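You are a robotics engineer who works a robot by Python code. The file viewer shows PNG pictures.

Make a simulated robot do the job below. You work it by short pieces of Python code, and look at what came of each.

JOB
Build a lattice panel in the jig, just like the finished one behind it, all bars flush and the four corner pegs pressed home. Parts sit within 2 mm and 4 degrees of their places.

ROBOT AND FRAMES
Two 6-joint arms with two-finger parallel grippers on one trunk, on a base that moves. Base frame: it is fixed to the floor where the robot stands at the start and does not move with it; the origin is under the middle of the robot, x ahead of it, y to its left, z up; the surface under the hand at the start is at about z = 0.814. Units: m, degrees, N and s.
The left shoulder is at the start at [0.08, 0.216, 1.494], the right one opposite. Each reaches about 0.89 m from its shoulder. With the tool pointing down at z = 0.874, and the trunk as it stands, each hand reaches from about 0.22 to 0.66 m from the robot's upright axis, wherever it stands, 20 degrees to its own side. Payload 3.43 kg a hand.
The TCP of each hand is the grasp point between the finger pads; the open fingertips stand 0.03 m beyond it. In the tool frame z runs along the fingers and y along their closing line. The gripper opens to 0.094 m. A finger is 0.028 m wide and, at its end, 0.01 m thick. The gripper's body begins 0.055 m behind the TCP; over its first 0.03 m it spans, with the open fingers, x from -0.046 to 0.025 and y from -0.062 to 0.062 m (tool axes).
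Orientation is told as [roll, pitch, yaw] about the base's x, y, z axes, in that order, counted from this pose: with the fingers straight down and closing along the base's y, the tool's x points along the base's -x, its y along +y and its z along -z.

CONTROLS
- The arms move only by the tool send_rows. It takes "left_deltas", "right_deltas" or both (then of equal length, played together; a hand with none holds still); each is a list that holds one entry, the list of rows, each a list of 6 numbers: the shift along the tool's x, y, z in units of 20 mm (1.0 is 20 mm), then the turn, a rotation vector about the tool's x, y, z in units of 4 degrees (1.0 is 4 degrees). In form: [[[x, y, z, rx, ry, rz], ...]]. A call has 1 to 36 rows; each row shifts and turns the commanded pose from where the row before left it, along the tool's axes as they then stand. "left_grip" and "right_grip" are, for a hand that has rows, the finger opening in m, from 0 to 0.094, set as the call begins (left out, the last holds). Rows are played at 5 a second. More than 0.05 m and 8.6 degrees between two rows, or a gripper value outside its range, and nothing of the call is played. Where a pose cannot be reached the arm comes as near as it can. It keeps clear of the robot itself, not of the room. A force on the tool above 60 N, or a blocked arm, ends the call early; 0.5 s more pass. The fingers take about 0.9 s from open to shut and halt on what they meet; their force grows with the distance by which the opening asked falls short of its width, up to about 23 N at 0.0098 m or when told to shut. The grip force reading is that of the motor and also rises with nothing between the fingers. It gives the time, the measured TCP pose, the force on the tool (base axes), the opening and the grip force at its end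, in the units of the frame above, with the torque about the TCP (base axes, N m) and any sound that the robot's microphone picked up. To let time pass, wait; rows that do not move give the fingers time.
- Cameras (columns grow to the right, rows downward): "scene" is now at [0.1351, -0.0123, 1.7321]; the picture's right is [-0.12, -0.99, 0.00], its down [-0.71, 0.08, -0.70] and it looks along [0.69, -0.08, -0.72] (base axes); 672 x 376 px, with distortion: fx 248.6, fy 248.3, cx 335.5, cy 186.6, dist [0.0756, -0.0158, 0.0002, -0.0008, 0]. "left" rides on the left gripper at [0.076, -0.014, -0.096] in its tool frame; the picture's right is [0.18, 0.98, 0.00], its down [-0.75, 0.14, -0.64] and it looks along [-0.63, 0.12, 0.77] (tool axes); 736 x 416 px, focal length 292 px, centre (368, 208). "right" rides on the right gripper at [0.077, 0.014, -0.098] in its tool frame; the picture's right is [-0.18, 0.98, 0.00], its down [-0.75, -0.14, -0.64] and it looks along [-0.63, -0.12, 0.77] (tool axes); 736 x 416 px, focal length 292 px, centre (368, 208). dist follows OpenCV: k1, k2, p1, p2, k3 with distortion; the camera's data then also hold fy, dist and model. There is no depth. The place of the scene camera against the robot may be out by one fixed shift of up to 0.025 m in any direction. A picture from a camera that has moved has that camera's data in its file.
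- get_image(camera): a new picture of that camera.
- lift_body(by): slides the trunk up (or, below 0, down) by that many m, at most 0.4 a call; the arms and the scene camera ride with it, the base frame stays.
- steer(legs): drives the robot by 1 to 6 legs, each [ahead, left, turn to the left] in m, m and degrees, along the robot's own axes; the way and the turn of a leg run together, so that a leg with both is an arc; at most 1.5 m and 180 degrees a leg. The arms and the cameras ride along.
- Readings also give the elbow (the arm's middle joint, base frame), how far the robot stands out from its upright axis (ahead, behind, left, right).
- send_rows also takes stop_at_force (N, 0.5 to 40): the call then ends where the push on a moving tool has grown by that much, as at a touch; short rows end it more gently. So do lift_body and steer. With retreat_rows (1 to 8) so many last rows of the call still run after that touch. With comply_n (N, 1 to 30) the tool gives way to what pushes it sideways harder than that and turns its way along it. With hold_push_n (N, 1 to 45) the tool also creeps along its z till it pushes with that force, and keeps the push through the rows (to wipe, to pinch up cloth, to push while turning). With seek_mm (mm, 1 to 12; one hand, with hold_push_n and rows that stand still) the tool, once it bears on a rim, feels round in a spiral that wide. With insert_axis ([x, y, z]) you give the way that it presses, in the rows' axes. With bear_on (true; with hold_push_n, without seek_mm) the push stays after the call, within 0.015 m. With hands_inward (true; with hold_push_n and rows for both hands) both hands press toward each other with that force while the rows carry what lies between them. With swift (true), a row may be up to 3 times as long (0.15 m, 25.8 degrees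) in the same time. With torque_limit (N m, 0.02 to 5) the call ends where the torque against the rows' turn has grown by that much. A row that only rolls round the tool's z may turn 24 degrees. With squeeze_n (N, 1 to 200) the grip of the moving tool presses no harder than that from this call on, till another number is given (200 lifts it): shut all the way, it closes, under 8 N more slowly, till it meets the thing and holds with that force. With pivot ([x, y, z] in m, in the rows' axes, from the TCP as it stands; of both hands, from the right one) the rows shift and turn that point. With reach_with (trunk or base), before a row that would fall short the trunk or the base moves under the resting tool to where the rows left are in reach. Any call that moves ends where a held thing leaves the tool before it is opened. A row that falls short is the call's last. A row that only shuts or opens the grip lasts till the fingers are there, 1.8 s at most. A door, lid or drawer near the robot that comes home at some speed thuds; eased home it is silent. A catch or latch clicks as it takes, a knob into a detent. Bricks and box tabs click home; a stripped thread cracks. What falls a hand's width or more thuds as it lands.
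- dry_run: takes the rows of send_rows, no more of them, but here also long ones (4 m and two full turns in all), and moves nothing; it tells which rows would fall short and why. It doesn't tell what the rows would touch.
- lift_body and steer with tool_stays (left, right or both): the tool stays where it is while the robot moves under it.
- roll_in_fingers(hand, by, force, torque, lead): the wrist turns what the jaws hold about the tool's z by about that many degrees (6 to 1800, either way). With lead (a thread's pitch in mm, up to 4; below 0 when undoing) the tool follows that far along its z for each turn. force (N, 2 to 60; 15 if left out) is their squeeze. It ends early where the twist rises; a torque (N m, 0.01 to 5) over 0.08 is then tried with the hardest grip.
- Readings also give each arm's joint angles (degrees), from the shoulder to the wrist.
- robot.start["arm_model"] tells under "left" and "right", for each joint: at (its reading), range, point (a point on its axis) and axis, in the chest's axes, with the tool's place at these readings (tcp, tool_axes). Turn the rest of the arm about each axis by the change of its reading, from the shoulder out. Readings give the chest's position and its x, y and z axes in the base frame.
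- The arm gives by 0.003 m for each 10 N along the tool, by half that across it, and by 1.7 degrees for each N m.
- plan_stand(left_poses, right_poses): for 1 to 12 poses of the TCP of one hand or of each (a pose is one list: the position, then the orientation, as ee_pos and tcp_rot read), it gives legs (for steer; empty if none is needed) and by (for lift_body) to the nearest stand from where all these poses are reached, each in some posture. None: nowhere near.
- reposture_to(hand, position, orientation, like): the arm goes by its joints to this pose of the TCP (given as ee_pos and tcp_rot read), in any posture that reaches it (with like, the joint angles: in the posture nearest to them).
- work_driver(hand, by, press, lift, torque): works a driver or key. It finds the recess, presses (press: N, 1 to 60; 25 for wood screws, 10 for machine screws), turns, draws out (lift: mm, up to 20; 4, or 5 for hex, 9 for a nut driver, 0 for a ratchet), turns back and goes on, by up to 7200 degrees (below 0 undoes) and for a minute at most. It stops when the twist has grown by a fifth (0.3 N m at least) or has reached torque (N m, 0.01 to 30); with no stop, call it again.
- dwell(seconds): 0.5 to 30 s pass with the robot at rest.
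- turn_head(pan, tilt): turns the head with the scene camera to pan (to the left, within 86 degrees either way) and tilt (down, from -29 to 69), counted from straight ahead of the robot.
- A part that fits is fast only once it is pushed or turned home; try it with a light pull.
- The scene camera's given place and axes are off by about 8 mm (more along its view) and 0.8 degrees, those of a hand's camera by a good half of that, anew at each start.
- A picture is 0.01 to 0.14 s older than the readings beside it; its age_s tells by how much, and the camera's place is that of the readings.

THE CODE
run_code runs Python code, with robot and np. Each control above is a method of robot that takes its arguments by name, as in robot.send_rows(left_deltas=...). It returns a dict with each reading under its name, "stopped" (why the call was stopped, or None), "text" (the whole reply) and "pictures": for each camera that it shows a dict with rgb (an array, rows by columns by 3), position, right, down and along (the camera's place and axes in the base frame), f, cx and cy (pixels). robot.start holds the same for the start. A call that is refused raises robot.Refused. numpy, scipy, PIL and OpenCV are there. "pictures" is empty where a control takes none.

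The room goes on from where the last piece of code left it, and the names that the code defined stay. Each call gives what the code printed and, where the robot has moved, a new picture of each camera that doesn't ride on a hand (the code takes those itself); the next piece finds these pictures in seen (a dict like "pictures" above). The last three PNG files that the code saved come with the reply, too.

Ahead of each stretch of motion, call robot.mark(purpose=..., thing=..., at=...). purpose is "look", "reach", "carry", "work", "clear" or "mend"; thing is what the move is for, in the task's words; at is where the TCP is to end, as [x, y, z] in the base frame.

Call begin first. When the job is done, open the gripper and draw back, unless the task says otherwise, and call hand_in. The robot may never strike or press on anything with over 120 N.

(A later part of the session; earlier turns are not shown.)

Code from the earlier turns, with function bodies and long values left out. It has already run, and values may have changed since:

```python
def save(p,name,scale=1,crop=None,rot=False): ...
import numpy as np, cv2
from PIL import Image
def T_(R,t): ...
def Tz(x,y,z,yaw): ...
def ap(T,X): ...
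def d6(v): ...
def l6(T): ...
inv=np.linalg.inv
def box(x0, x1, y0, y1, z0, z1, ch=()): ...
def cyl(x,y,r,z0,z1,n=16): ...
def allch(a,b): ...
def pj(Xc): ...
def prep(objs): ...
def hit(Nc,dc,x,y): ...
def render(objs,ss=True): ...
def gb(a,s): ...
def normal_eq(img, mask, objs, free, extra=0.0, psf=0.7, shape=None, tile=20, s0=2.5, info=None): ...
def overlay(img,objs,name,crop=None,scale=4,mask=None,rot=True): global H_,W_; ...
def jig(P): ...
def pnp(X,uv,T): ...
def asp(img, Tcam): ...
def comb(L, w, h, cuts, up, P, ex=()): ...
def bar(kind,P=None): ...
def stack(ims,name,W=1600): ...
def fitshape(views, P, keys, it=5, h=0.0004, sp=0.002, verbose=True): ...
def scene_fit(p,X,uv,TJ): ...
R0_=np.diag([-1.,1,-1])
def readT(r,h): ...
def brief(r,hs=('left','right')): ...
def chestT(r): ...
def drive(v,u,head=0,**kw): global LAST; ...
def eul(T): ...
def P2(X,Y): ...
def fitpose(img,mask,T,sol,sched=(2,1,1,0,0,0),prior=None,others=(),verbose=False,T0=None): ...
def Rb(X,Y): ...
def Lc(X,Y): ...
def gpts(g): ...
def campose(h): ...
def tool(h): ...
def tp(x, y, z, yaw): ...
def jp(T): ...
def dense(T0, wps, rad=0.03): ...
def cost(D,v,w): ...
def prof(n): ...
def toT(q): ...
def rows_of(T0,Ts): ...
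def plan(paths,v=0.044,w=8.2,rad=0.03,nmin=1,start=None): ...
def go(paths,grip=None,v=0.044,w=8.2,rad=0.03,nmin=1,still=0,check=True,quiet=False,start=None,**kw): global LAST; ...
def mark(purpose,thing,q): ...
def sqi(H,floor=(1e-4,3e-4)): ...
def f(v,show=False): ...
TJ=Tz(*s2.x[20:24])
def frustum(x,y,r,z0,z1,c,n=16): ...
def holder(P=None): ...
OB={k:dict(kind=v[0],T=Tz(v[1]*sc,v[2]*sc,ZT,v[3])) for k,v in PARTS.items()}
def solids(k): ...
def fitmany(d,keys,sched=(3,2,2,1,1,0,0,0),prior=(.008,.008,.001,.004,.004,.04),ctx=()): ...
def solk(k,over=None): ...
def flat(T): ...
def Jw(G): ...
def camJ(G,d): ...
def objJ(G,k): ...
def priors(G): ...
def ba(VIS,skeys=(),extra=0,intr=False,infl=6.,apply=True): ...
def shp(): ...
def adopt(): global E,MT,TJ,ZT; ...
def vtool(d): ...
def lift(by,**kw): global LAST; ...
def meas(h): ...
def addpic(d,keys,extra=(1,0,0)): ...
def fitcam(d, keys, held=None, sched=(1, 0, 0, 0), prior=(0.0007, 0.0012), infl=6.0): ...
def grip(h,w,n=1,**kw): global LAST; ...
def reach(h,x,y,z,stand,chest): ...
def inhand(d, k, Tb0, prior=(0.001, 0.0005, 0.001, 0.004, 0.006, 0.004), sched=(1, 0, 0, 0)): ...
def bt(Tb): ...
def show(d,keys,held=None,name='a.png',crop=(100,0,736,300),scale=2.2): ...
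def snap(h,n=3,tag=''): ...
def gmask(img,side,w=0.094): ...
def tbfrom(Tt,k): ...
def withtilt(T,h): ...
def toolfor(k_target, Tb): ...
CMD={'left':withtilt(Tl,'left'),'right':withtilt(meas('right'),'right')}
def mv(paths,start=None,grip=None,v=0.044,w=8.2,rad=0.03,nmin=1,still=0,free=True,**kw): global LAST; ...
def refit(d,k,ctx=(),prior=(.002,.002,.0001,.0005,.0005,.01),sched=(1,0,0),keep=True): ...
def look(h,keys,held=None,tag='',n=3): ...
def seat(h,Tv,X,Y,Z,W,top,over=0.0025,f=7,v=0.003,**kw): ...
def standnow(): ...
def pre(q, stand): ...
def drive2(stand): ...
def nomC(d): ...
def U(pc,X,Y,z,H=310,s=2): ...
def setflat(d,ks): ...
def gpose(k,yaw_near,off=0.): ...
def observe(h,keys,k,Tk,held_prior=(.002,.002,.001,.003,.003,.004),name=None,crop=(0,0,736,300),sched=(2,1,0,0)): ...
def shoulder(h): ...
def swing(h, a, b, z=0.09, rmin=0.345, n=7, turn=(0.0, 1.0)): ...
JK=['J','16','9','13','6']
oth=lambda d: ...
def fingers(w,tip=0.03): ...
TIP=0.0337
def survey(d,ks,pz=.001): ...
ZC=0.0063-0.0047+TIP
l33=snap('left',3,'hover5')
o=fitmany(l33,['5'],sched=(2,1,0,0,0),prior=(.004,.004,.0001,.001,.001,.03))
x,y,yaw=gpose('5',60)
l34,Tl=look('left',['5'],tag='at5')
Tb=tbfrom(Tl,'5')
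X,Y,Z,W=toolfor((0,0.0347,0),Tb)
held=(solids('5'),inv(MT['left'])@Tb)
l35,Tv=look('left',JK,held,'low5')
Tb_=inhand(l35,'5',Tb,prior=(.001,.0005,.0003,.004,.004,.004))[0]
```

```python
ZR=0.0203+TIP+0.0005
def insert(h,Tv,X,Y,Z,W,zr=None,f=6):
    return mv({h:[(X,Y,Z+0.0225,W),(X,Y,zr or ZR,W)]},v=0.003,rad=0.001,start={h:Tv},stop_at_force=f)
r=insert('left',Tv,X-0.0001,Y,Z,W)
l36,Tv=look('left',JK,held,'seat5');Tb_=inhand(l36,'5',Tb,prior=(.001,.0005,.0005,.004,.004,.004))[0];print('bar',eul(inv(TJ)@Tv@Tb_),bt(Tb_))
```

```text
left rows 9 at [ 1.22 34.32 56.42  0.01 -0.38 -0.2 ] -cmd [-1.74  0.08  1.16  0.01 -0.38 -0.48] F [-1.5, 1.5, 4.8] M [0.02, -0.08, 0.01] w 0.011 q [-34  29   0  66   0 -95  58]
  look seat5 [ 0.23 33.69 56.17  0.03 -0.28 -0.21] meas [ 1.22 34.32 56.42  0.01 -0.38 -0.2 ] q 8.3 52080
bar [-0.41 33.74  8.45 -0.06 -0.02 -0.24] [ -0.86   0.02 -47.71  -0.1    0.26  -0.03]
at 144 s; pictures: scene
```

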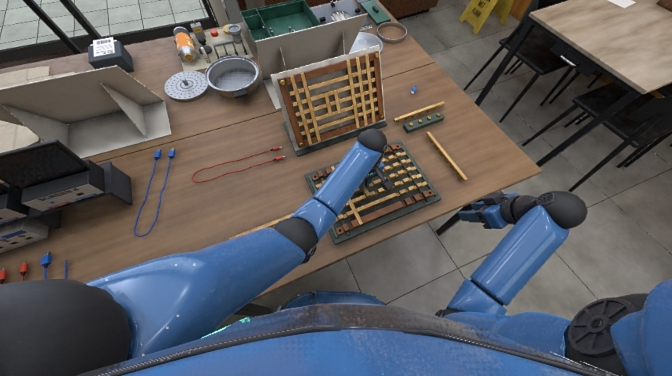

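```python
e=jp(Tv)/1e3
r=mv({'left':[(e[0]+0.0004,e[1]+0.0012,e[2]-0.0003,W)]},v=0.001,start={'left':Tv},free=False,still=1)
l37,Tv=look('left',JK,held,'seat5b');Tb_=inhand(l37,'5',Tb,prior=(.001,.0005,.0005,.004,.004,.004))[0];print('bar',eul(inv(TJ)@Tv@Tb_),bt(Tb_))
```

```text
left rows 3 at [-0.06 35.81 53.53  0.08 -0.11  0.2 ] -cmd [-3.42  0.36 -1.43  0.08 -0.11 -0.29] F [-0.3, -0.4, 1.6] M [-0.02, 0.03, 0.02] w 0.011 q [-34  29   0  66   0 -95  59]
  look seat5b [ 0.36 34.67 53.96  0.17  0.06  0.2 ] meas [-0.06 35.81 53.53  0.08 -0.11  0.2 ] q 8.1 51801
bar [-0.5  34.79  6.23 -0.02  0.24  0.18] [ -0.81  -0.02 -47.72  -0.19   0.18  -0.03]
at 145 s; pictures: scene
```

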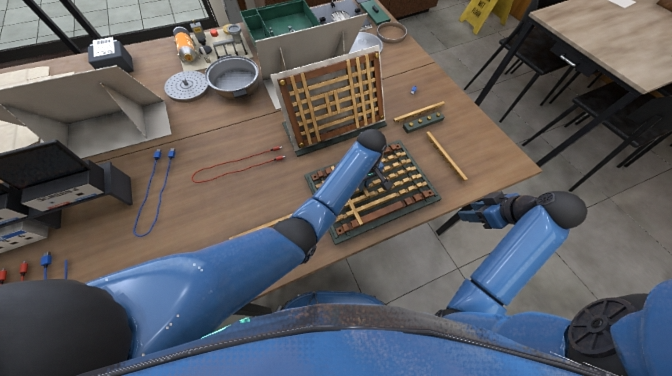

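```python
mark('clear','short bar',(X,Y,0.09))
grip('left',0.02)
OB['5']['T']=Tz(-0.0001,0.0347,0,0);JK.append('5')
l38=snap('left',3,'open5');o=survey(l38,['5'],.002)
show(l38,JK,None,crop=(200,0,520,260),scale=2.4)
```

```text
grip left 0.0198 0.1 F [-0.3, -0.2, 1.0] M [0.01, -0.02, -0.05] None 
(np.float64(7.835936354498872), 52984)
  open5 left 5 [-0.55 34.72  0.14 -0.01 -0.02  0.05]
at 145 s; pictures: scene, a.png
```

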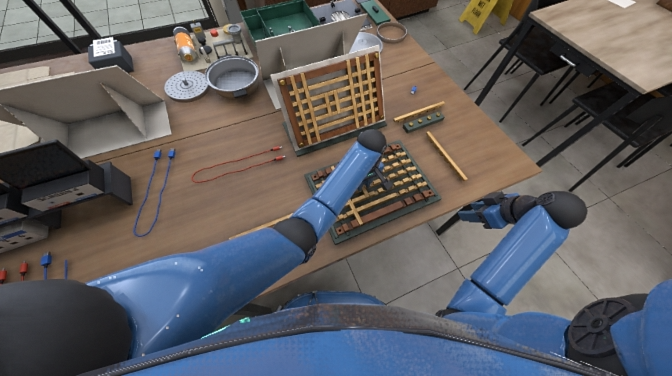

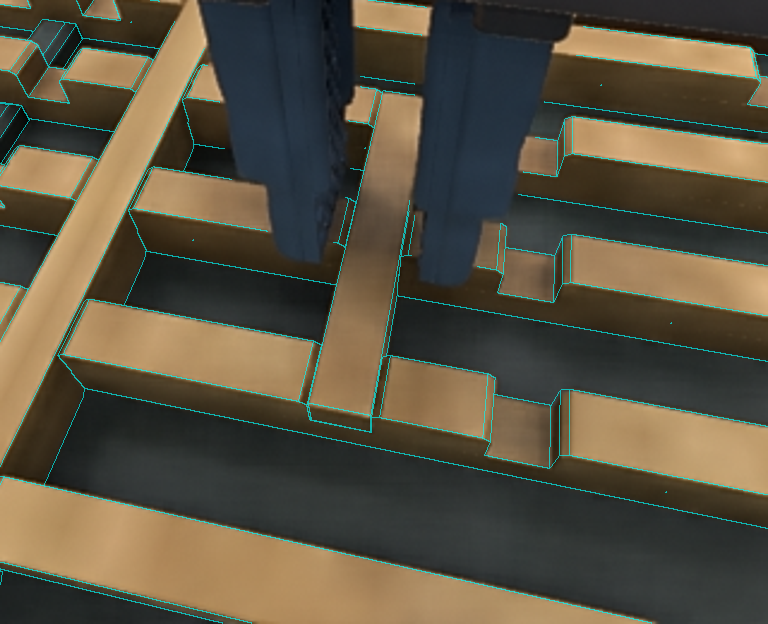

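```python
OB['5']['T']=Tz(-0.0003,0.0347,0,0)
x,y,yaw=gpose('2',90,-0.07);print(x,y,yaw)
mark('reach','cross bar',(x,y,ZC))
r=mv({'left':[(X,Y,0.09,W),(0.07,0.5,0.09,47),(x,y,0.09,yaw),(x,y,0.065,yaw)]},rad=0.035,grip={'left':0.026})
l39=snap('left',3,'hover2');pc=nomC(l39)
o=fitmany(l39,['2'],sched=(2,1,0,0,0,0),prior=(.004,.004,.0001,.001,.001,.03))
Image.fromarray(overlay(l39['img'],o,None,crop=(150,0,550,290),scale=2,mask=l39['mask'])).save('a.png')
```

```text
0.012300765933824514 0.9955602634824174 94.46660911028123
left rows 25 at [ 16.11 993.8   66.69  -0.16  -0.05  94.16] -cmd [ 3.81 -1.76  1.69 -0.16 -0.05 -0.31] F [-0.3, -0.7, -0.2] M [0.02, -0.01, 0.05] w 0.026 q [ 85  42   0  45   0 -87  34]
  hover2 left 2 [   6.81 1066.53  -14.     -0.01    0.     94.68]
at 151 s; pictures: scene, a.png
```

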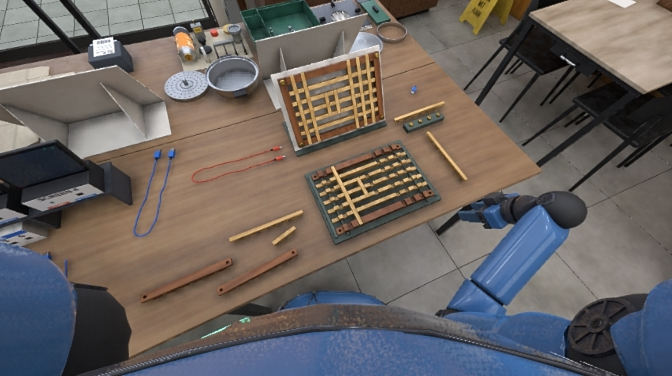

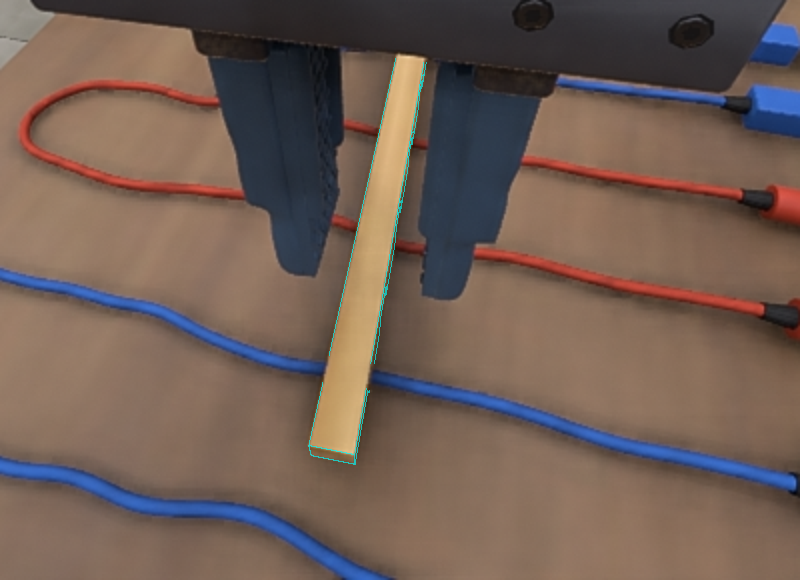

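```python
setflat(l39,['2']);x,y,yaw=gpose('2',90,-0.067);Tl=TJ@l39['C']@inv(MT['left'])
r=mv({'left':[(x,y,0.05,yaw),(x,y,ZC,yaw)]},start={'left':Tl},v=0.012)
l40,Tl=look('left',['2'],tag='at2');refit(l40,'2',sched=(0,0,0));Tb=tbfrom(Tl,'2');print(bt(Tb),'overlap',(0.0063-(jp(Tl)[2]/1e3-TIP))*1e3)
```

```text
left rows 4 at [  12.78 1001.09   33.9    -0.2    -0.01   94.52] -cmd [ 3.39  0.04 -0.13 -0.2  -0.01 -0.46] F [0.7, -0.5, 0.3] M [0.02, -0.01, -0.03] w 0.026 q [ 86  47   0  30   0 -77  34]
  look at2 [  13.1  1000.94   34.04   -0.2    -0.     94.57] meas [  12.78 1001.09   33.9    -0.2    -0.01   94.52] q 6.9 2160
  at2 left 2 [   6.93 1066.53  -14.08   -0.01   -0.     94.6 ]
[ 65.87   0.   -48.1    0.     0.     0.  ] overlap 5.96
at 152 s; pictures: scene
```

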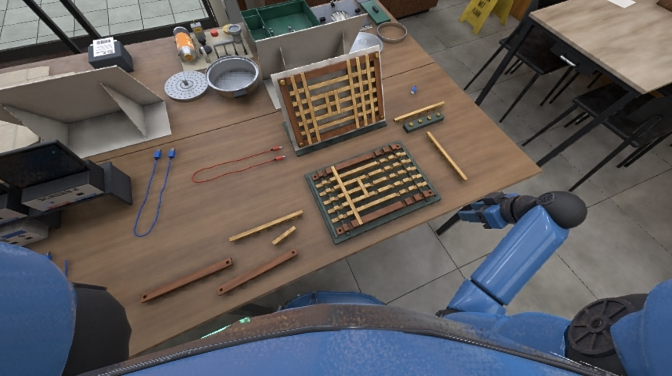

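```python
grip('left',0.0);OB['2']['moved']=True
X,Y,Z,W=toolfor((-0.0001,0.1337,0),Tb);print(X,Y,Z,W);held=(solids('2'),inv(MT['left'])@Tb)
mark('carry','cross bar',(X,Y,0.0545))
r=mv({'left':[(x,y,0.095,yaw),(0.05,0.52,0.097,45),(X,Y,0.097,W),(X,Y,Z+0.029,W)]},rad=0.035)
l41,Tv=look('left',JK,held,'low2');Tb_=inhand(l41,'2',Tb,prior=(.001,.0005,.0003,.004,.004,.004))[0];print('bar',eul(inv(TJ)@Tv@Tb),bt(Tb_))
d_,T_o=observe('right',JK+['15'],'2',inv(TJ)@Tv@Tb,held_prior=(.0005,.0003,.002,.003,.01,.001),name='b.png',crop=(400,80,736,290))
```

```text
grip left 0.0111 23.0 F [-0.1, -0.2, 0.7] M [-0.02, 0.01, -0.02] None 
-0.06597 0.1337 0.048100000000000004 0
left rows 24 at [-71.56 134.73  76.7    0.13   0.03  -0.61] -cmd [-5.59  1.03 -0.4   0.13  0.03 -0.61] F [-0.1, 0.5, -0.4] M [0.01, 0.01, 0.03] w 0.0111 q [ -35    9    0  100    0 -109   59]
  look low2 [-71.42 134.15  76.67   0.24   0.08  -0.66] meas [-71.56 134.73  76.7    0.13   0.03  -0.61] q 7.4 34621
bar [ -5.62 133.59  28.47   0.24   0.08  -0.66] [ 67.29  -0.06 -48.31  -0.3   -0.04  -0.06]
  observed 2 [ -3.96 133.76  28.41   0.32   0.14  -0.61] 7.5 cam [-1.59  0.61 -1.26  0.06  0.01  0.02]
at 158 s; pictures: scene, b.png
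```

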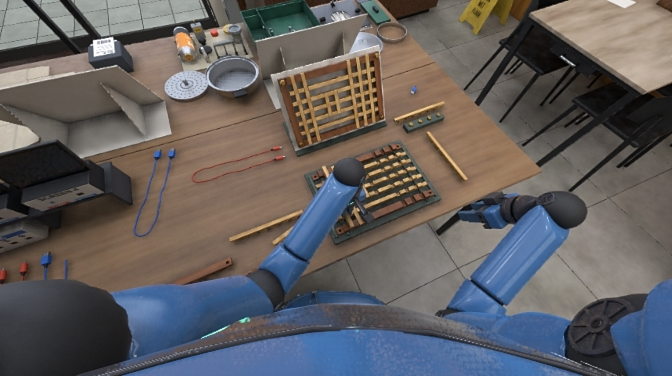

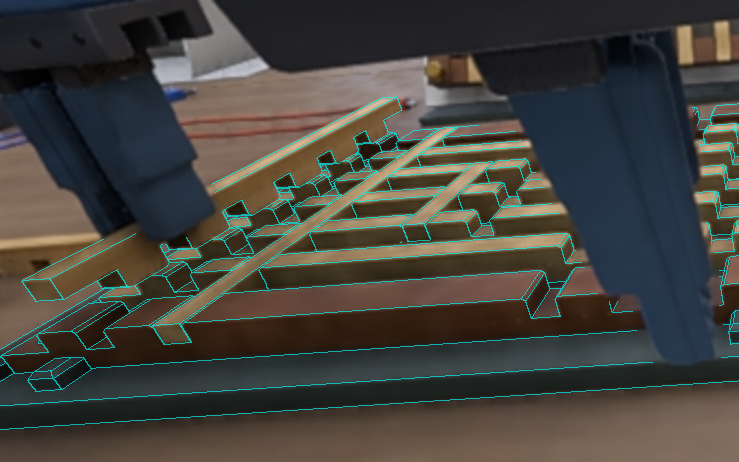

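```python
def inhand2(d,k,Tb0,prior=(.002,.0005,.0003,.004,.004,.004)):
    Ci=inv(MT[d['h']]);T0=Ci@Tb0;T=T0
    for i in range(6):
        T2,Hh,q=fitpose(d['img'],d['mask'],T,solids(k),(1,1) if i==0 else (0,0),prior=prior,T0=T0);s_=np.abs(l6(inv(T)@T2)[:3]).max();T=T2
        if i>0 and s_<3e-5: break
    return MT[d['h']]@T
Tb_=inhand2(l41,'2',Tb);print(bt(Tb_),bt(inhand2(l40,'2',Tb)))
Tb=T_(R0_,[0,0,0])@Tz(bt(Tb_)[0]/1e3,0,-0.0482,0);held=(solids('2'),inv(MT['left'])@Tb)
X,Y,Z,W=toolfor((-0.0001,0.1337,0),Tb)
r=mv({'left':[(X,Y,Z+0.0225,W)]},v=0.005,start={'left':Tv},free=False)
l42,Tv=look('left',JK,held,'low2b');print('bar',eul(inv(TJ)@Tv@Tb))
```

```text
[ 67.17   0.01 -48.29  -0.28   0.04  -0.01] [ 65.94   0.89 -48.15  -0.44  -0.09   0.03]
left rows 2 at [-66.73 134.61  69.07   0.03  -0.19   0.16] -cmd [-3.52  1.06 -1.96  0.03 -0.19 -0.5 ] F [-0.5, -0.3, -0.5] M [-0.03, 0.01, 0.04] w 0.0111 q [ -34    9    0   98    0 -107   60]
  look low2b [-66.89 133.84  70.02   0.12  -0.17   0.22] meas [-66.73 134.61  69.07   0.03  -0.19   0.16] q 8.0 34229
bar [  0.42 134.21  22.02   0.12  -0.17   0.22]
at 159 s; pictures: scene
```

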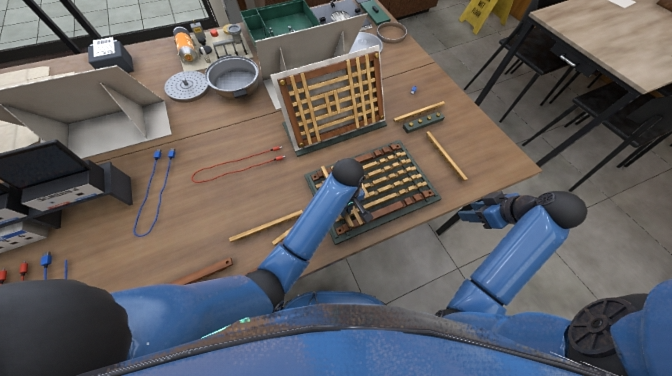

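```python
r=mv({'left':[(X,Y,Z+0.019,W+0.05),(X,Y,ZR,W+0.05)]},v=0.003,rad=0.001,start={'left':Tv},stop_at_force=6)
l43,Tv=look('left',JK,held,'seat2');Tb_=inhand2(l43,'2',Tb);print('bar',eul(inv(TJ)@Tv@Tb_),bt(Tb_))
d_,T_o=observe('right',JK+['15'],'2',inv(TJ)@Tv@Tb,held_prior=(.0005,.0003,.002,.003,.01,.001))
```

```text
left rows 7 at [-65.62 133.97  55.73   0.    -0.2    0.16] -cmd [-2.03  0.57  0.22  0.   -0.2  -0.33] F [-0.2, 1.1, 3.0] M [0.02, 0.04, -0.06] w 0.0111 q [ -34    9    0   96    0 -105   60]
  look seat2 [-66.82 133.58  56.35   0.12  -0.06   0.12] meas [-65.62 133.97  55.73   0.    -0.2    0.16] q 7.8 33272
bar [  0.01 133.93   8.24  -0.15   0.39   0.19] [ 66.77   0.11 -48.18  -0.27   0.46   0.07]
  observed 2 [  0.42 133.99   8.13   0.41  -0.06   0.17] 4.9 cam [-1.65  0.35 -1.15  0.08  0.05  0.01]
at 161 s; pictures: scene
```

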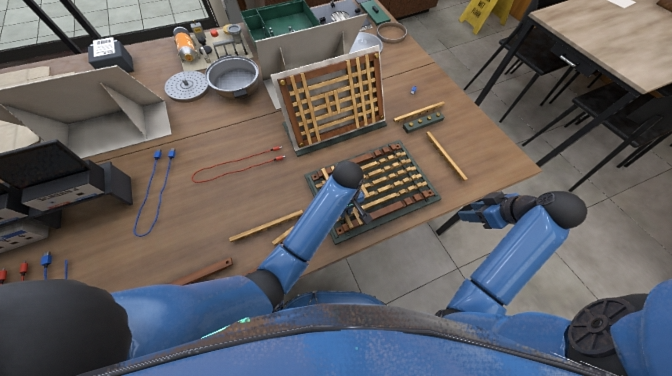

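```python
e=jp(Tv)/1e3
r=mv({'left':[(e[0],e[1]-0.0001,e[2]-0.001,jp(Tv)[5]-0.18)]},v=0.001,start={'left':Tv},free=False,still=1)
l44,Tv=look('left',JK,held,'seat2b');Tb_=inhand2(l44,'2',Tb);print('bar',eul(inv(TJ)@Tv@Tb_),bt(Tb_))
d_,T_o=observe('right',JK+['15'],'2',inv(TJ)@Tv@Tb,held_prior=(.0005,.0003,.002,.003,.01,.001))
```

```text
left rows 3 at [-66.59 134.33  53.65   0.05  -0.12   0.1 ] -cmd [-3.    1.02 -0.86  0.05 -0.12 -0.21] F [0.1, 0.8, 1.9] M [0.02, 0.01, -0.06] w 0.0111 q [ -35    8    0   96    0 -104   60]
  look seat2b [-67.14 133.89  54.13   0.07  -0.04   0.06] meas [-66.59 134.33  53.65   0.05  -0.12   0.1 ] q 7.3 33237
bar [ -0.38 134.03   6.12  -0.28   0.48   0.12] [ 66.72   0.02 -48.05  -0.34   0.52   0.06]
  observed 2 [  0.29 134.05   5.91   0.23   0.02   0.09] 4.5 cam [-1.78  0.63 -1.09  0.04  0.05 -0.03]
at 162 s; pictures: scene
```

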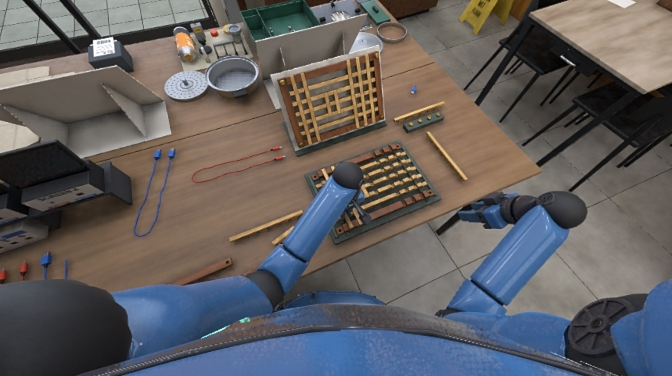

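```python
mark('clear','cross bar',(X,Y,0.09))
grip('left',0.02)
OB['2']['T']=Tz(0,0.134,0,0);JK.append('2')
d_=snap('right',4,'obs');o=survey(d_,['2','10'],.002)
l45=snap('left',3,'open2');o=survey(l45,['2','10','6','1'],.002)
save(d_['img'],'a.png',4,(440,110,736,280),rot=True)
```

```text
grip left 0.0199 0.0 F [0.2, 0.2, 0.9] M [0.0, 0.01, -0.03] None 
(np.float64(6.6483274712006395), 21427)
  obs right 2 [  0.43 133.66  -0.07   0.09  -0.18   0.1 ]
  obs right 10 [-0.68 97.83  0.49  0.16  0.2  -0.14]
(np.float64(7.211695706333426), 34742)
  open2 left 2 [  0.02 133.94   0.24  -0.06   0.05  -0.03]
  open2 left 10 [ 0.   98.58 -0.11 -0.09 -0.02 -0.19]
  open2 left 6 [-108.66   -0.06    0.94   -0.12    0.23   89.91]
  open2 left 1 [-69.66  -0.36  -0.22  -0.38  -0.4   90.18]
at 163 s; pictures: scene, a.png
```

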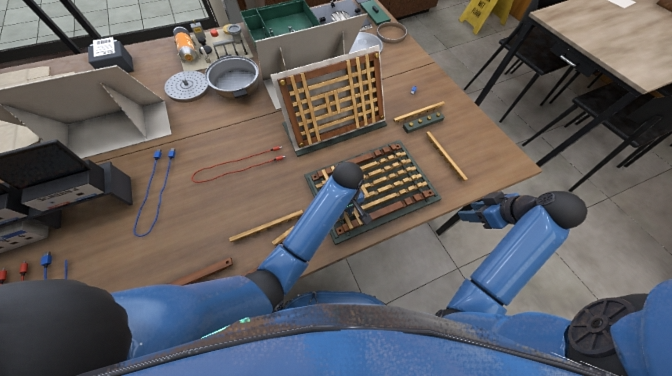

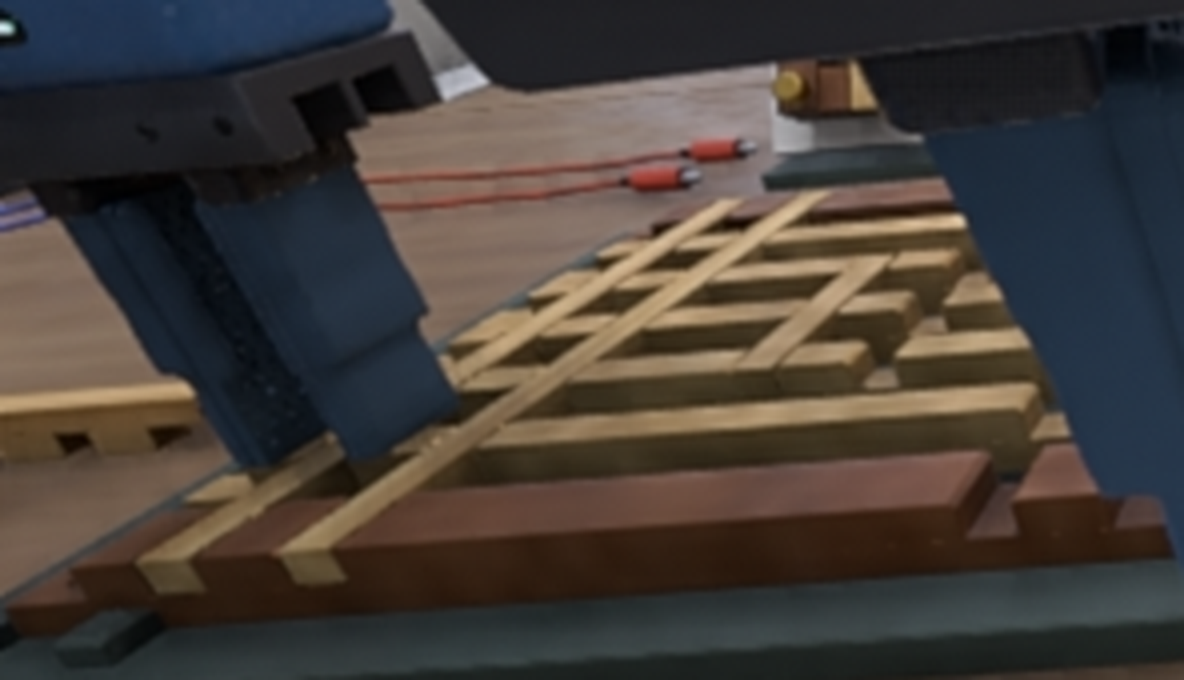

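```python
def canreach(h,q,stand):
    q=pre(q,stand);e=jp(CMD[h]);a=(e[0]/1e3,e[1]/1e3,e[5])
    wp=[(a[0],a[1],0.09,a[2])]+swing(h,a,(q[0],q[1],q[3]),rmin=0.36)+[(q[0],q[1],0.09,q[3]),q]
    R=plan({h:wp},v=0.07,w=12,start={h:CMD[h]})[h];t=robot.dry_run(**{h+'_deltas':[R]})['text'];return len(R),t[:150]
for SD in [(-0.42,0.0,0)]:
    for h,qs in (('left',[(-0.05,0.336,0.035,-74),(0.003,0.434,0.035,-90),(-0.125,0.495,0.035,-86),(-0.062,0.561,0.035,90),(-0.06,0.169,0.054,0),(-0.06,-0.169,0.054,0)]),
                 ('right',[(-0.052,-0.316,0.035,0),(0.233,-0.287,0.035,-90),(0.233,-0.407,0.035,90),(0.18,-0.398,0.04,90),(0.108,0.169,0.055,90),(-0.108,-0.169,0.055,90),(-0.108,-0.169,0.055,0),(-0.06,-0.134,0.054,0),(-0.06,-0.099,0.054,0)])):
        for q in qs: print(h,q,canreach(h,q,SD))
```

```text
left (-0.05, 0.336, 0.035, -74) (11, 'every row is in reach')
left (0.003, 0.434, 0.035, -90) (13, 'every row is in reach')
left (-0.125, 0.495, 0.035, -86) (13, 'every row is in reach')
left (-0.062, 0.561, 0.035, 90) (12, 'every row is in reach')
left (-0.06, 0.169, 0.054, 0) (6, 'every row is in reach')
left (-0.06, -0.169, 0.054, 0) (5, 'every row is in reach')
right (-0.052, -0.316, 0.035, 0) (8, 'every row is in reach')
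right (0.233, -0.287, 0.035, -90) (15, 'every row is in reach')
right (0.233, -0.407, 0.035, 90) (9, 'right hand would fall short: row 9 (row 9: the arm is stretched; short by 0.004 m and 0.0 degrees; the last pose is in reach with the trunk moved by -')
right (0.18, -0.398, 0.04, 90) (9, 'every row is in reach')
right (0.108, 0.169, 0.055, 90) (13, 'right hand would fall short: row 8, 9, 10, 11, 12, 13 (row 8: the arm would meet the other arm; short by 0.007 m and 1.0 degrees; the last pose is in ')
right (-0.108, -0.169, 0.055, 90) (10, 'every row is in reach')
right (-0.108, -0.169, 0.055, 0) (9, 'every row is in reach')
right (-0.06, -0.134, 0.054, 0) (9, 'every row is in reach')
right (-0.06, -0.099, 0.054, 0) (9, 'every row is in reach')
at 163 s; pictures: scene
```

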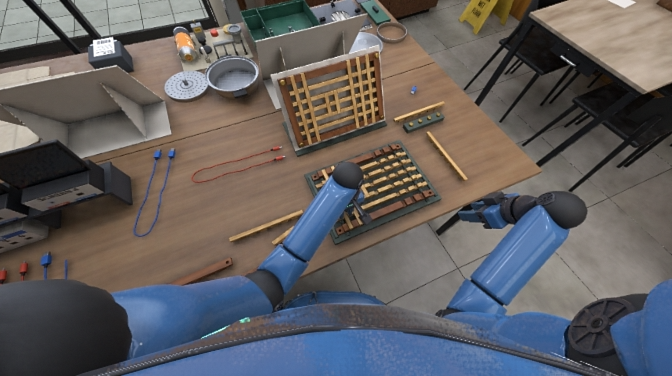

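```python
OB['2']['T']=Tz(0,0.1339,0,0)
SD=(-0.42,0.0,0);x,y,yaw=gpose('12',100);q=pre((x,y,0.072,yaw),SD);print(q)
mark('reach','second short bar',(x,y,ZC))
r=mv({'left':[(X,Y,0.088,W),(q[0],q[1],0.088,q[3]),q]},rad=0.03,grip={'left':0.028})
drive2(SD)
l46=snap('left',3,'hover12');pc=nomC(l46)
o=fitmany(l46,['12','11','8'],sched=(2,1,1,0,0,0),prior=(.004,.004,.0001,.001,.001,.03))
Image.fromarray(overlay(l46['img'],o,None,crop=(100,0,650,290),scale=2,mask=l46['mask'])).save('a.png')
```

```text
(np.float64(0.0403016297944544), np.float64(0.47167744386923194), np.float64(0.07199999999999998), np.float64(81.40495493306933))
left rows 13 at [ 40.43 469.24  71.2   -0.34  -0.09  81.02] -cmd [ 0.13 -2.44 -0.8  -0.34 -0.09 -0.38] F [0.1, -0.3, 0.1] M [0.0, 0.02, 0.04] w 0.028 q [  22   -5    0  115    0 -109   84]
leg [ 0.0865 -0.3141] 24.911347117963892 -> stand [-0.4166  0.0063] -0.21
   left [-43.7  338.58  70.82  -0.16   0.01 105.69] -cmd [ 1.63 -1.74 -0.98 -0.16  0.01 -0.42]
   right [ -24.88 -373.16  121.27   -0.03  -25.22   34.38] -cmd [ 0.82 -1.21 -0.75 -0.03 -0.22  0.04]
  hover12 left 12 [-51.32 336.22 -14.13   0.01   0.02 106.22]
  hover12 left 11 [  2.05 375.46 -13.97   0.03   0.01  89.81]
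  hover12 left 8 [-121.87  435.44  -14.01    0.04    0.02   94.29]
at 168 s; pictures: scene, a.png
```

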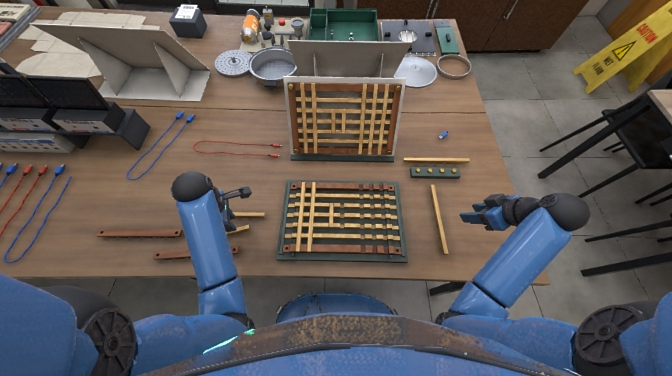

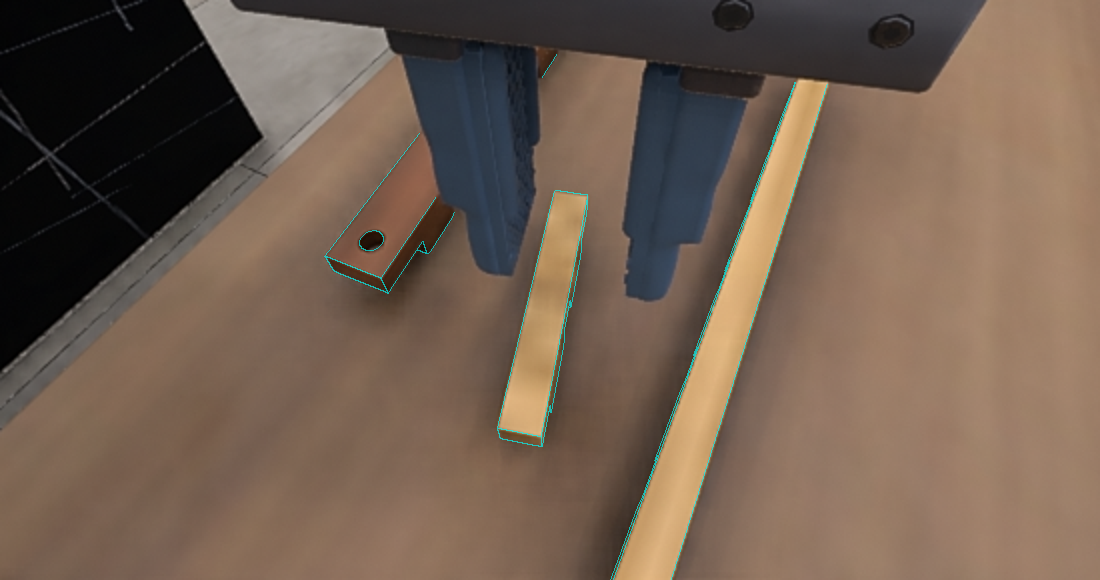

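```python
def take(h,k,x,y,yaw,T0,refs,z=None,g=None):
    mv({h:[(x,y,0.05,yaw),(x,y,z or ZC,yaw)]},start={h:T0},v=0.012,grip={h:g} if g else None)
    d,T=look(h,refs,tag='at'+k);Tb=tbfrom(T,k);ov=(0.0063-(jp(T)[2]/1e3-TIP))*1e3;e=bt(inv(T)@TJ@OB[k]['T']);print(e,'overlap',round(ov,2))
    assert 3.5<ov<7.3 and abs(e[1])<3
    grip(h,0.0);OB[k]['moved']=True;return d,Tb
def held_of(h,k,Tb): return (solids(k),inv(MT[h])@Tb)
def hovercheck(h,k,Tb,tag):
    d,Tv=look(h,JK,held_of(h,k,Tb),tag);Tb_=inhand2(d,k,Tb);e=bt(Tb_);e0=bt(Tb)
    Tb2=T_(R0_,[0,0,0])@Tz(e[0]/1e3,0,e0[2]/1e3,e0[5]);print('  inhand',e,'bar',eul(inv(TJ)@Tv@Tb2));return d,Tv,Tb2
setflat(l46,['12','11','8']);x,y,yaw=gpose('12',100);Tl=TJ@l46['C']@inv(MT['left'])
l47,Tb=take('left','12',x,y,yaw,Tl,['12','8'])
tgt=(-0.0001,-0.0002,0);X,Y,Z,W=toolfor(tgt,Tb)
mark('carry','second short bar',(X,Y,0.0545))
r=mv({'left':[(x,y,0.09,yaw),(X,Y+0.03,0.095,W+4),(X,Y,0.09,W),(X,Y,Z+0.028,W)]},rad=0.025)
l48,Tv,Tb=hovercheck('left','12',Tb,'low12')
show(l48,JK,held_of('left','12',Tb),crop=(150,0,600,290),scale=1.6)
```

```text
left rows 4 at [-50.55 337.64  36.19  -0.19   0.09 106.19] -cmd [ 2.38 -0.26 -0.09 -0.19  0.09 -0.45] F [0.4, -0.9, -0.4] M [-0.02, 0.0, -0.01] w 0.028 q [  22   -7    0  111    0 -103   84]
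  look at12 [-50.83 337.04  36.11  -0.15   0.13 106.18] meas [-50.55 337.64  36.19  -0.19   0.09 106.19] q 7.2 2886
[ -0.54   0.83 -50.17   0.15  -0.13   0.04] overlap 3.89
grip left 0.0109 23.1 F [0.2, -0.7, 0.5] M [-0.01, -0.03, 0.0] None 
left rows 16 at [-1.53  0.78 78.16  0.19 -0.11 -0.39] -cmd [-1.97  0.98 -0.01  0.19 -0.11 -0.39] F [-0.5, 0.3, -0.3] M [-0.03, -0.02, 0.0] w 0.0109 q [ -34    8    0  100    0 -109   33]
  look low12 [-1.74 -0.55 77.91  0.31 -0.   -0.38] meas [-1.53  0.78 78.16  0.19 -0.11 -0.39] q 7.6 52833
  inhand [ -0.75  -0.01 -50.14   0.07  -0.08   0.16] bar [-2.48 -0.28 27.74  0.31 -0.   -0.38]
at 174 s; pictures: scene, a.png
```

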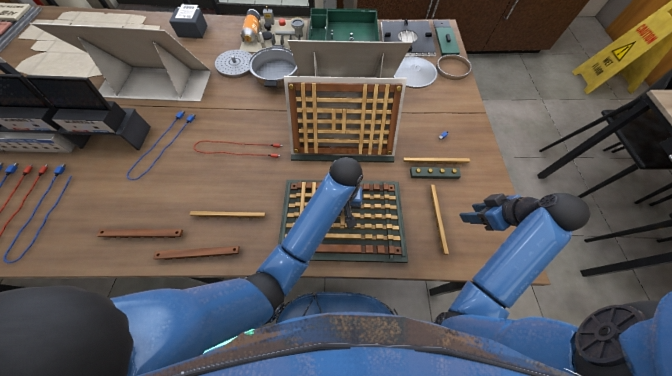

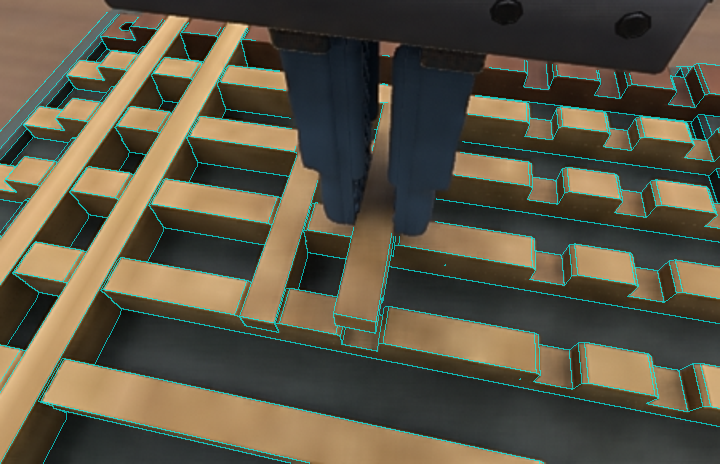

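```python
def insert(h,k,Tv,Tb,tgt,zr=0.0542,f=9):
    X,Y,Z,W=toolfor(tgt,Tb);b=jp(Tv)[2]/1e3-Z
    mv({h:[(X,Y,Z+min(0.0225,b-0.002),W),(X,Y,zr,W)]},v=0.003,rad=0.001,start={h:Tv},stop_at_force=f)
    d,Tv=look(h,JK,held_of(h,k,Tb),'seat'+k);Tb_=inhand2(d,k,Tb);B=eul(inv(TJ)@Tv@Tb_);print('  bar',B,'inhand',bt(Tb_));return d,Tv,B
def release(h,k,tgt,w=0.02,what=''):
    e=jp(CMD[h])/1e3;mark('clear',what,(e[0],e[1],0.09));grip(h,w)
    OB[k]['T']=Tz(tgt[0],tgt[1],0,tgt[2])
    if k not in JK: JK.append(k)
    d=snap(h,3,'open'+k);survey(d,[k],.002);return d
l49,Tv,B=insert('left','12',Tv,Tb,tgt)
if B[2]<6.8: l50=release('left','12',tgt,what='second short bar');show(l50,JK,None,crop=(200,0,520,260),scale=2)
```

```text
left rows 10 at [ 1.42  0.57 54.68  0.28 -0.02  0.05] -cmd [-0.91  0.16  0.22  0.28 -0.02 -0.33] F [-0.4, 0.7, 0.2] M [0.01, -0.02, 0.02] w 0.0109 q [ -33    8    0   96    0 -105   34]
  look seat12 [ 0.89 -0.59 54.28  0.33  0.03  0.15] meas [ 1.42  0.57 54.68  0.28 -0.02  0.05] q 8.2 51579
  bar [-0.06 -0.38  4.31  0.32  0.1   0.24] inhand [ -0.92  -0.08 -49.98  -0.     0.07   0.09]
grip left 0.02 0.1 F [-1.0, -1.0, 0.9] M [0.05, -0.04, 0.01] None 
(np.float64(8.625896207318997), 52918)
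  open12 left 12 [ 0.46 -0.5  -0.34 -0.06 -0.07 -0.15]
at 177 s; pictures: scene, a.png
```

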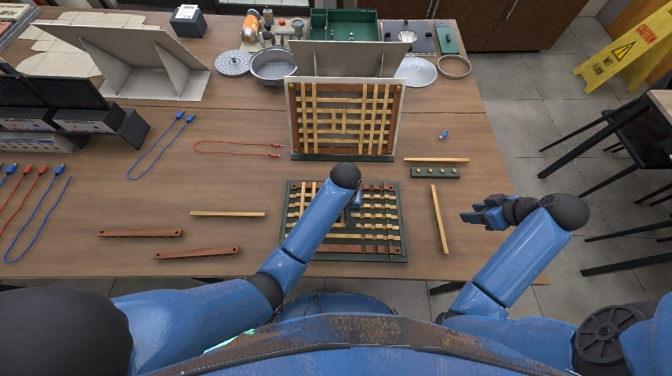

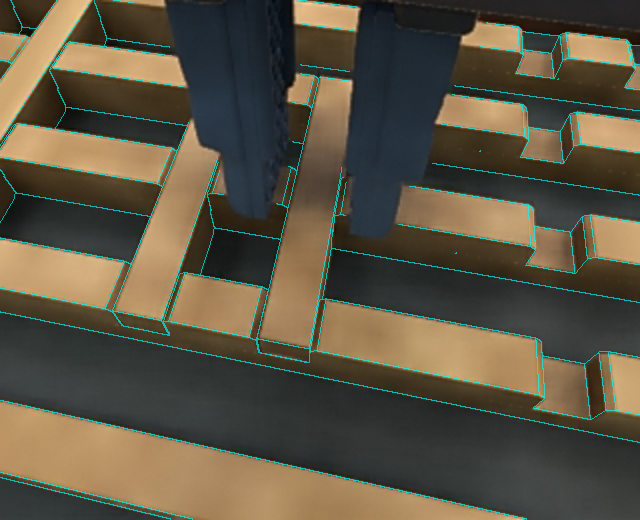

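```python
def approach(h,k,x,y,yaw,what,g,via=(),others=(),zh=0.066):
    e=jp(CMD[h]);mark('reach',what,(x,y,ZC))
    mv({h:[(e[0]/1e3,e[1]/1e3,0.088,e[5])]+list(via)+[(x,y,0.088,yaw),(x,y,zh,yaw)]},rad=0.03,grip={h:g})
    d=snap(h,3,'hover'+k);nomC(d);ks=[k]+list(others)
    o=fitmany(d,ks,sched=(2,1,1,1,0,0,0,0),prior=(.004,.004,.0001,.001,.001,.03));setflat(d,ks)
    Image.fromarray(overlay(d['img'],o,None,crop=(120,0,620,290),scale=1.6,mask=d['mask'])).save('a.png');return d,TJ@d['C']@inv(MT[h])
x,y,yaw=gpose('11',90,-0.058)
l51,Tl=approach('left','11',x,y,yaw,'cross bar',0.028,others=['8'])
```

```text
left rows 14 at [  3.44 315.51  65.48  -0.1   -0.08  89.26] -cmd [ 1.58 -1.95 -0.52 -0.1  -0.08 -0.55] F [-0.4, -0.3, -0.6] M [0.02, 0.0, 0.0] w 0.0281 q [  16    0    0  108    0 -108   74]
  hover11 left 11 [  2.55 374.84 -14.1   -0.04   0.    89.78]
  hover11 left 8 [-121.47  435.65  -14.04    0.04    0.01   94.18]
at 180 s; pictures: scene, a.png
```

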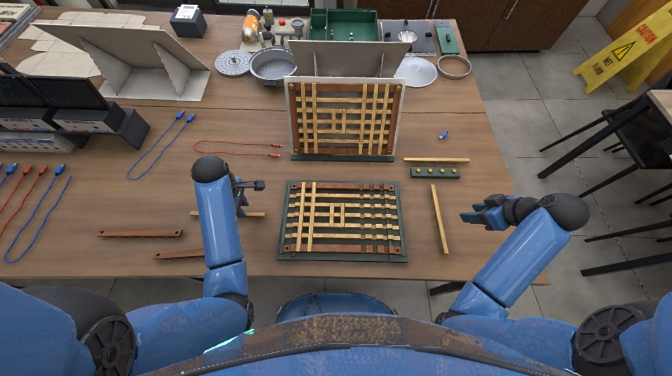

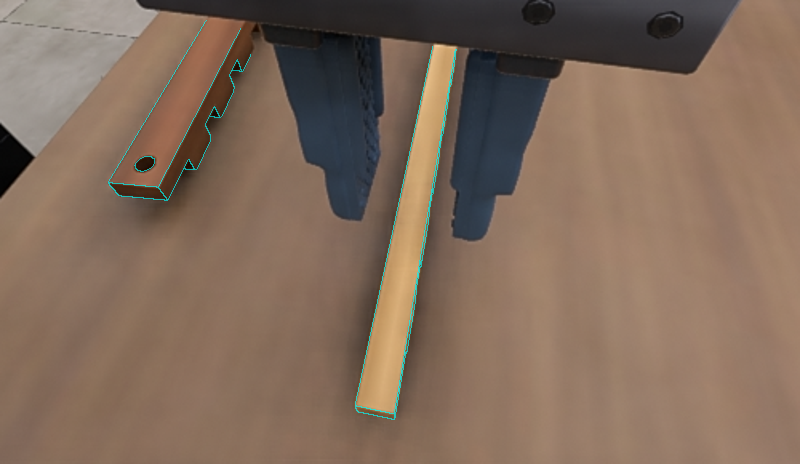

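```python
def fixyaw(h,dy): 
    e=jp(CMD[h]);A=inv(TJ)@CMD[h];CMD[h]=toT(np.r_[A[:3,3],e[5]+dy,e[3],e[4]])
fixyaw('left',-0.4)
x,y,yaw=gpose('11',90,-0.058)
l52,Tb=take('left','11',x,y,yaw,Tl,['11','8'],z=ZC-0.0005)
tgt=(-0.0001,-0.0643,0);X,Y,Z,W=toolfor(tgt,Tb)
mark('carry','cross bar',(X,Y,0.0545))
r=mv({'left':[(x,y,0.093,yaw),(X,Y+0.03,0.097,W+4),(X,Y,0.092,W),(X,Y,Z+0.028,W)]},rad=0.025)
l53,Tv,Tb=hovercheck('left','11',Tb,'low11')
d_,T_o=observe('right',JK+['15'],'11',inv(TJ)@Tv@Tb,held_prior=(.001,.0003,.002,.003,.01,.001),name='a.png',crop=(400,80,736,290))
```

```text
left rows 4 at [  0.74 318.01  35.51  -0.03  -0.09  89.74] -cmd [-0.4  -0.29  0.32 -0.03 -0.09 -0.19] F [0.2, -0.2, -0.4] M [0.0, 0.02, -0.02] w 0.0281 q [  16   -1    0  104    0 -103   74]
  look at11 [  0.85 317.66  35.09  -0.09  -0.05  89.73] meas [  0.74 318.01  35.51  -0.03  -0.09  89.74] q 6.6 4457
[ 57.14  -1.35 -49.2    0.09   0.05   0.05] overlap 4.91
grip left 0.0109 23.0 F [1.1, -0.6, 0.4] M [0.0, -0.01, 0.03] None 
left rows 15 at [-56.61 -63.83  76.57   0.14  -0.17   0.11] -cmd [ 0.63  0.47 -0.63  0.14 -0.17  0.11] F [0.1, 0.1, -0.9] M [0.01, -0.01, 0.03] w 0.0109 q [ -46    8    0  100    0 -109   46]
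  look low11 [-56.66 -64.84  76.66   0.11  -0.17   0.07] meas [-56.61 -63.83  76.57   0.14  -0.17   0.11] q 7.7 45330
  inhand [ 57.39   0.02 -49.61  -0.37  -0.07  -0.03] bar [  0.87 -64.67  27.63   0.11  -0.17   0.07]
  observed 11 [  0.68 -64.51  27.94   0.65  -0.02   0.09] 6.1 cam [-1.61 -1.52 -1.24  0.12 -0.05  0.02]
at 185 s; pictures: scene, a.png
```

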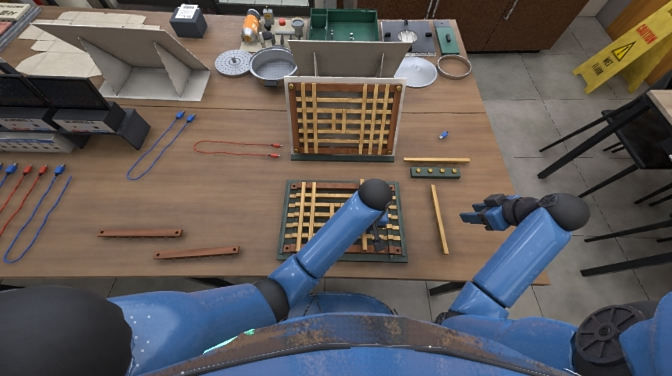

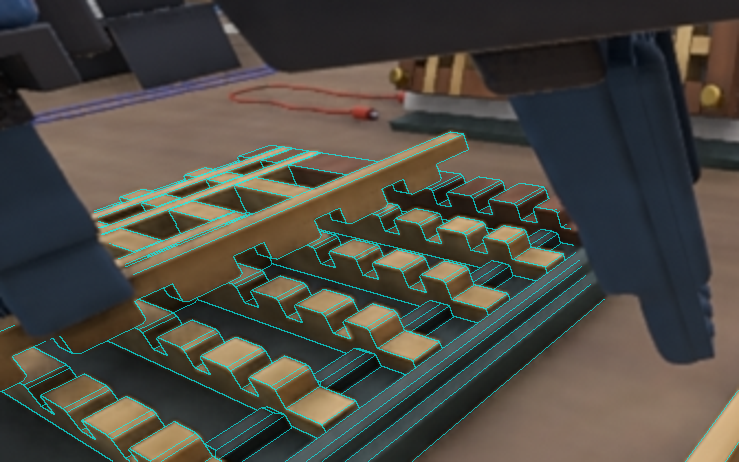

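```python
l54,Tv,B=insert('left','11',Tv,Tb,tgt)
if B[2]<6.8:
    l55=release('left','11',tgt,what='cross bar');d_=snap('right',3,'obs');survey(d_,['11'],.002);save(d_['img'],'a.png',3,(400,60,736,280),rot=True)
```

```text
left rows 10 at [-57.42 -64.63  55.17   0.23  -0.13   0.11] -cmd [ 0.49 -0.99  0.59  0.23 -0.13  0.18] F [0.7, -0.1, -0.4] M [-0.03, 0.0, -0.02] w 0.0109 q [ -46    8    0   98    0 -105   46]
  look seat11 [-57.56 -64.61  54.55   0.23  -0.13   0.13] meas [-57.42 -64.63  55.17   0.23  -0.13   0.11] q 7.2 44439
  bar [ -0.14 -64.28   5.18   0.07  -0.14   0.02] inhand [ 57.31   0.   -49.5   -0.16  -0.    -0.11]
grip left 0.0199 0.0 F [1.4, 0.4, 0.8] M [0.01, 0.01, 0.0] None 
(np.float64(7.179057177060777), 46230)
  open11 left 11 [ -0.26 -64.17  -0.22  -0.03   0.16   0.11]
(np.float64(6.37842332346793), 28081)
  obs right 11 [ -0.26 -65.19   0.46   0.24  -0.2    0.08]
at 188 s; pictures: scene, a.png
```

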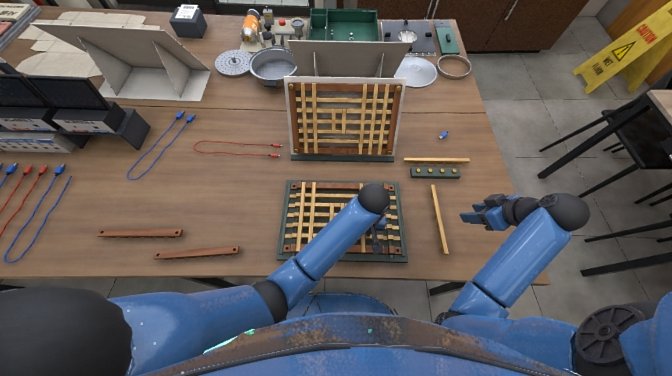

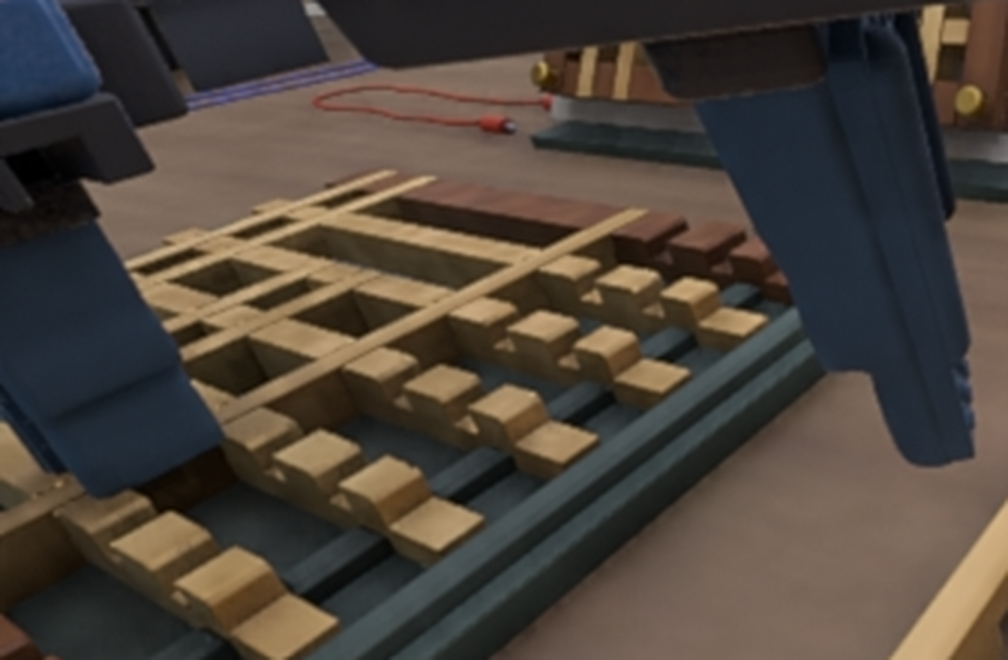

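```python
OB['11']['T']=Tz(-0.0002,-0.0643,0,0.05);OB['12']['T']=Tz(0.0001,-0.0003,0,0)
x,y,yaw=gpose('8',-90,0.058)
l56,Tl=approach('left','8',x,y,yaw,'frame stile',0.04,via=[(-0.02,0.22,0.09,-40)],others=['7'])
```

```text
left rows 16 at [-126.25  494.01   67.23    0.29   -0.19  -85.8 ] -cmd [-0.56  0.51  1.23  0.29 -0.19  0.02] F [0.0, -0.3, -0.2] M [-0.03, 0.0, -0.02] w 0.0401 q [  53   -1    0  110    0 -109 -138]
  hover8 left 8 [-121.01  433.86  -14.02    0.02   -0.04   94.09]
  hover8 left 7 [-60.72 621.72 -14.02   0.02   0.03  89.91]
at 192 s; pictures: scene, a.png
```

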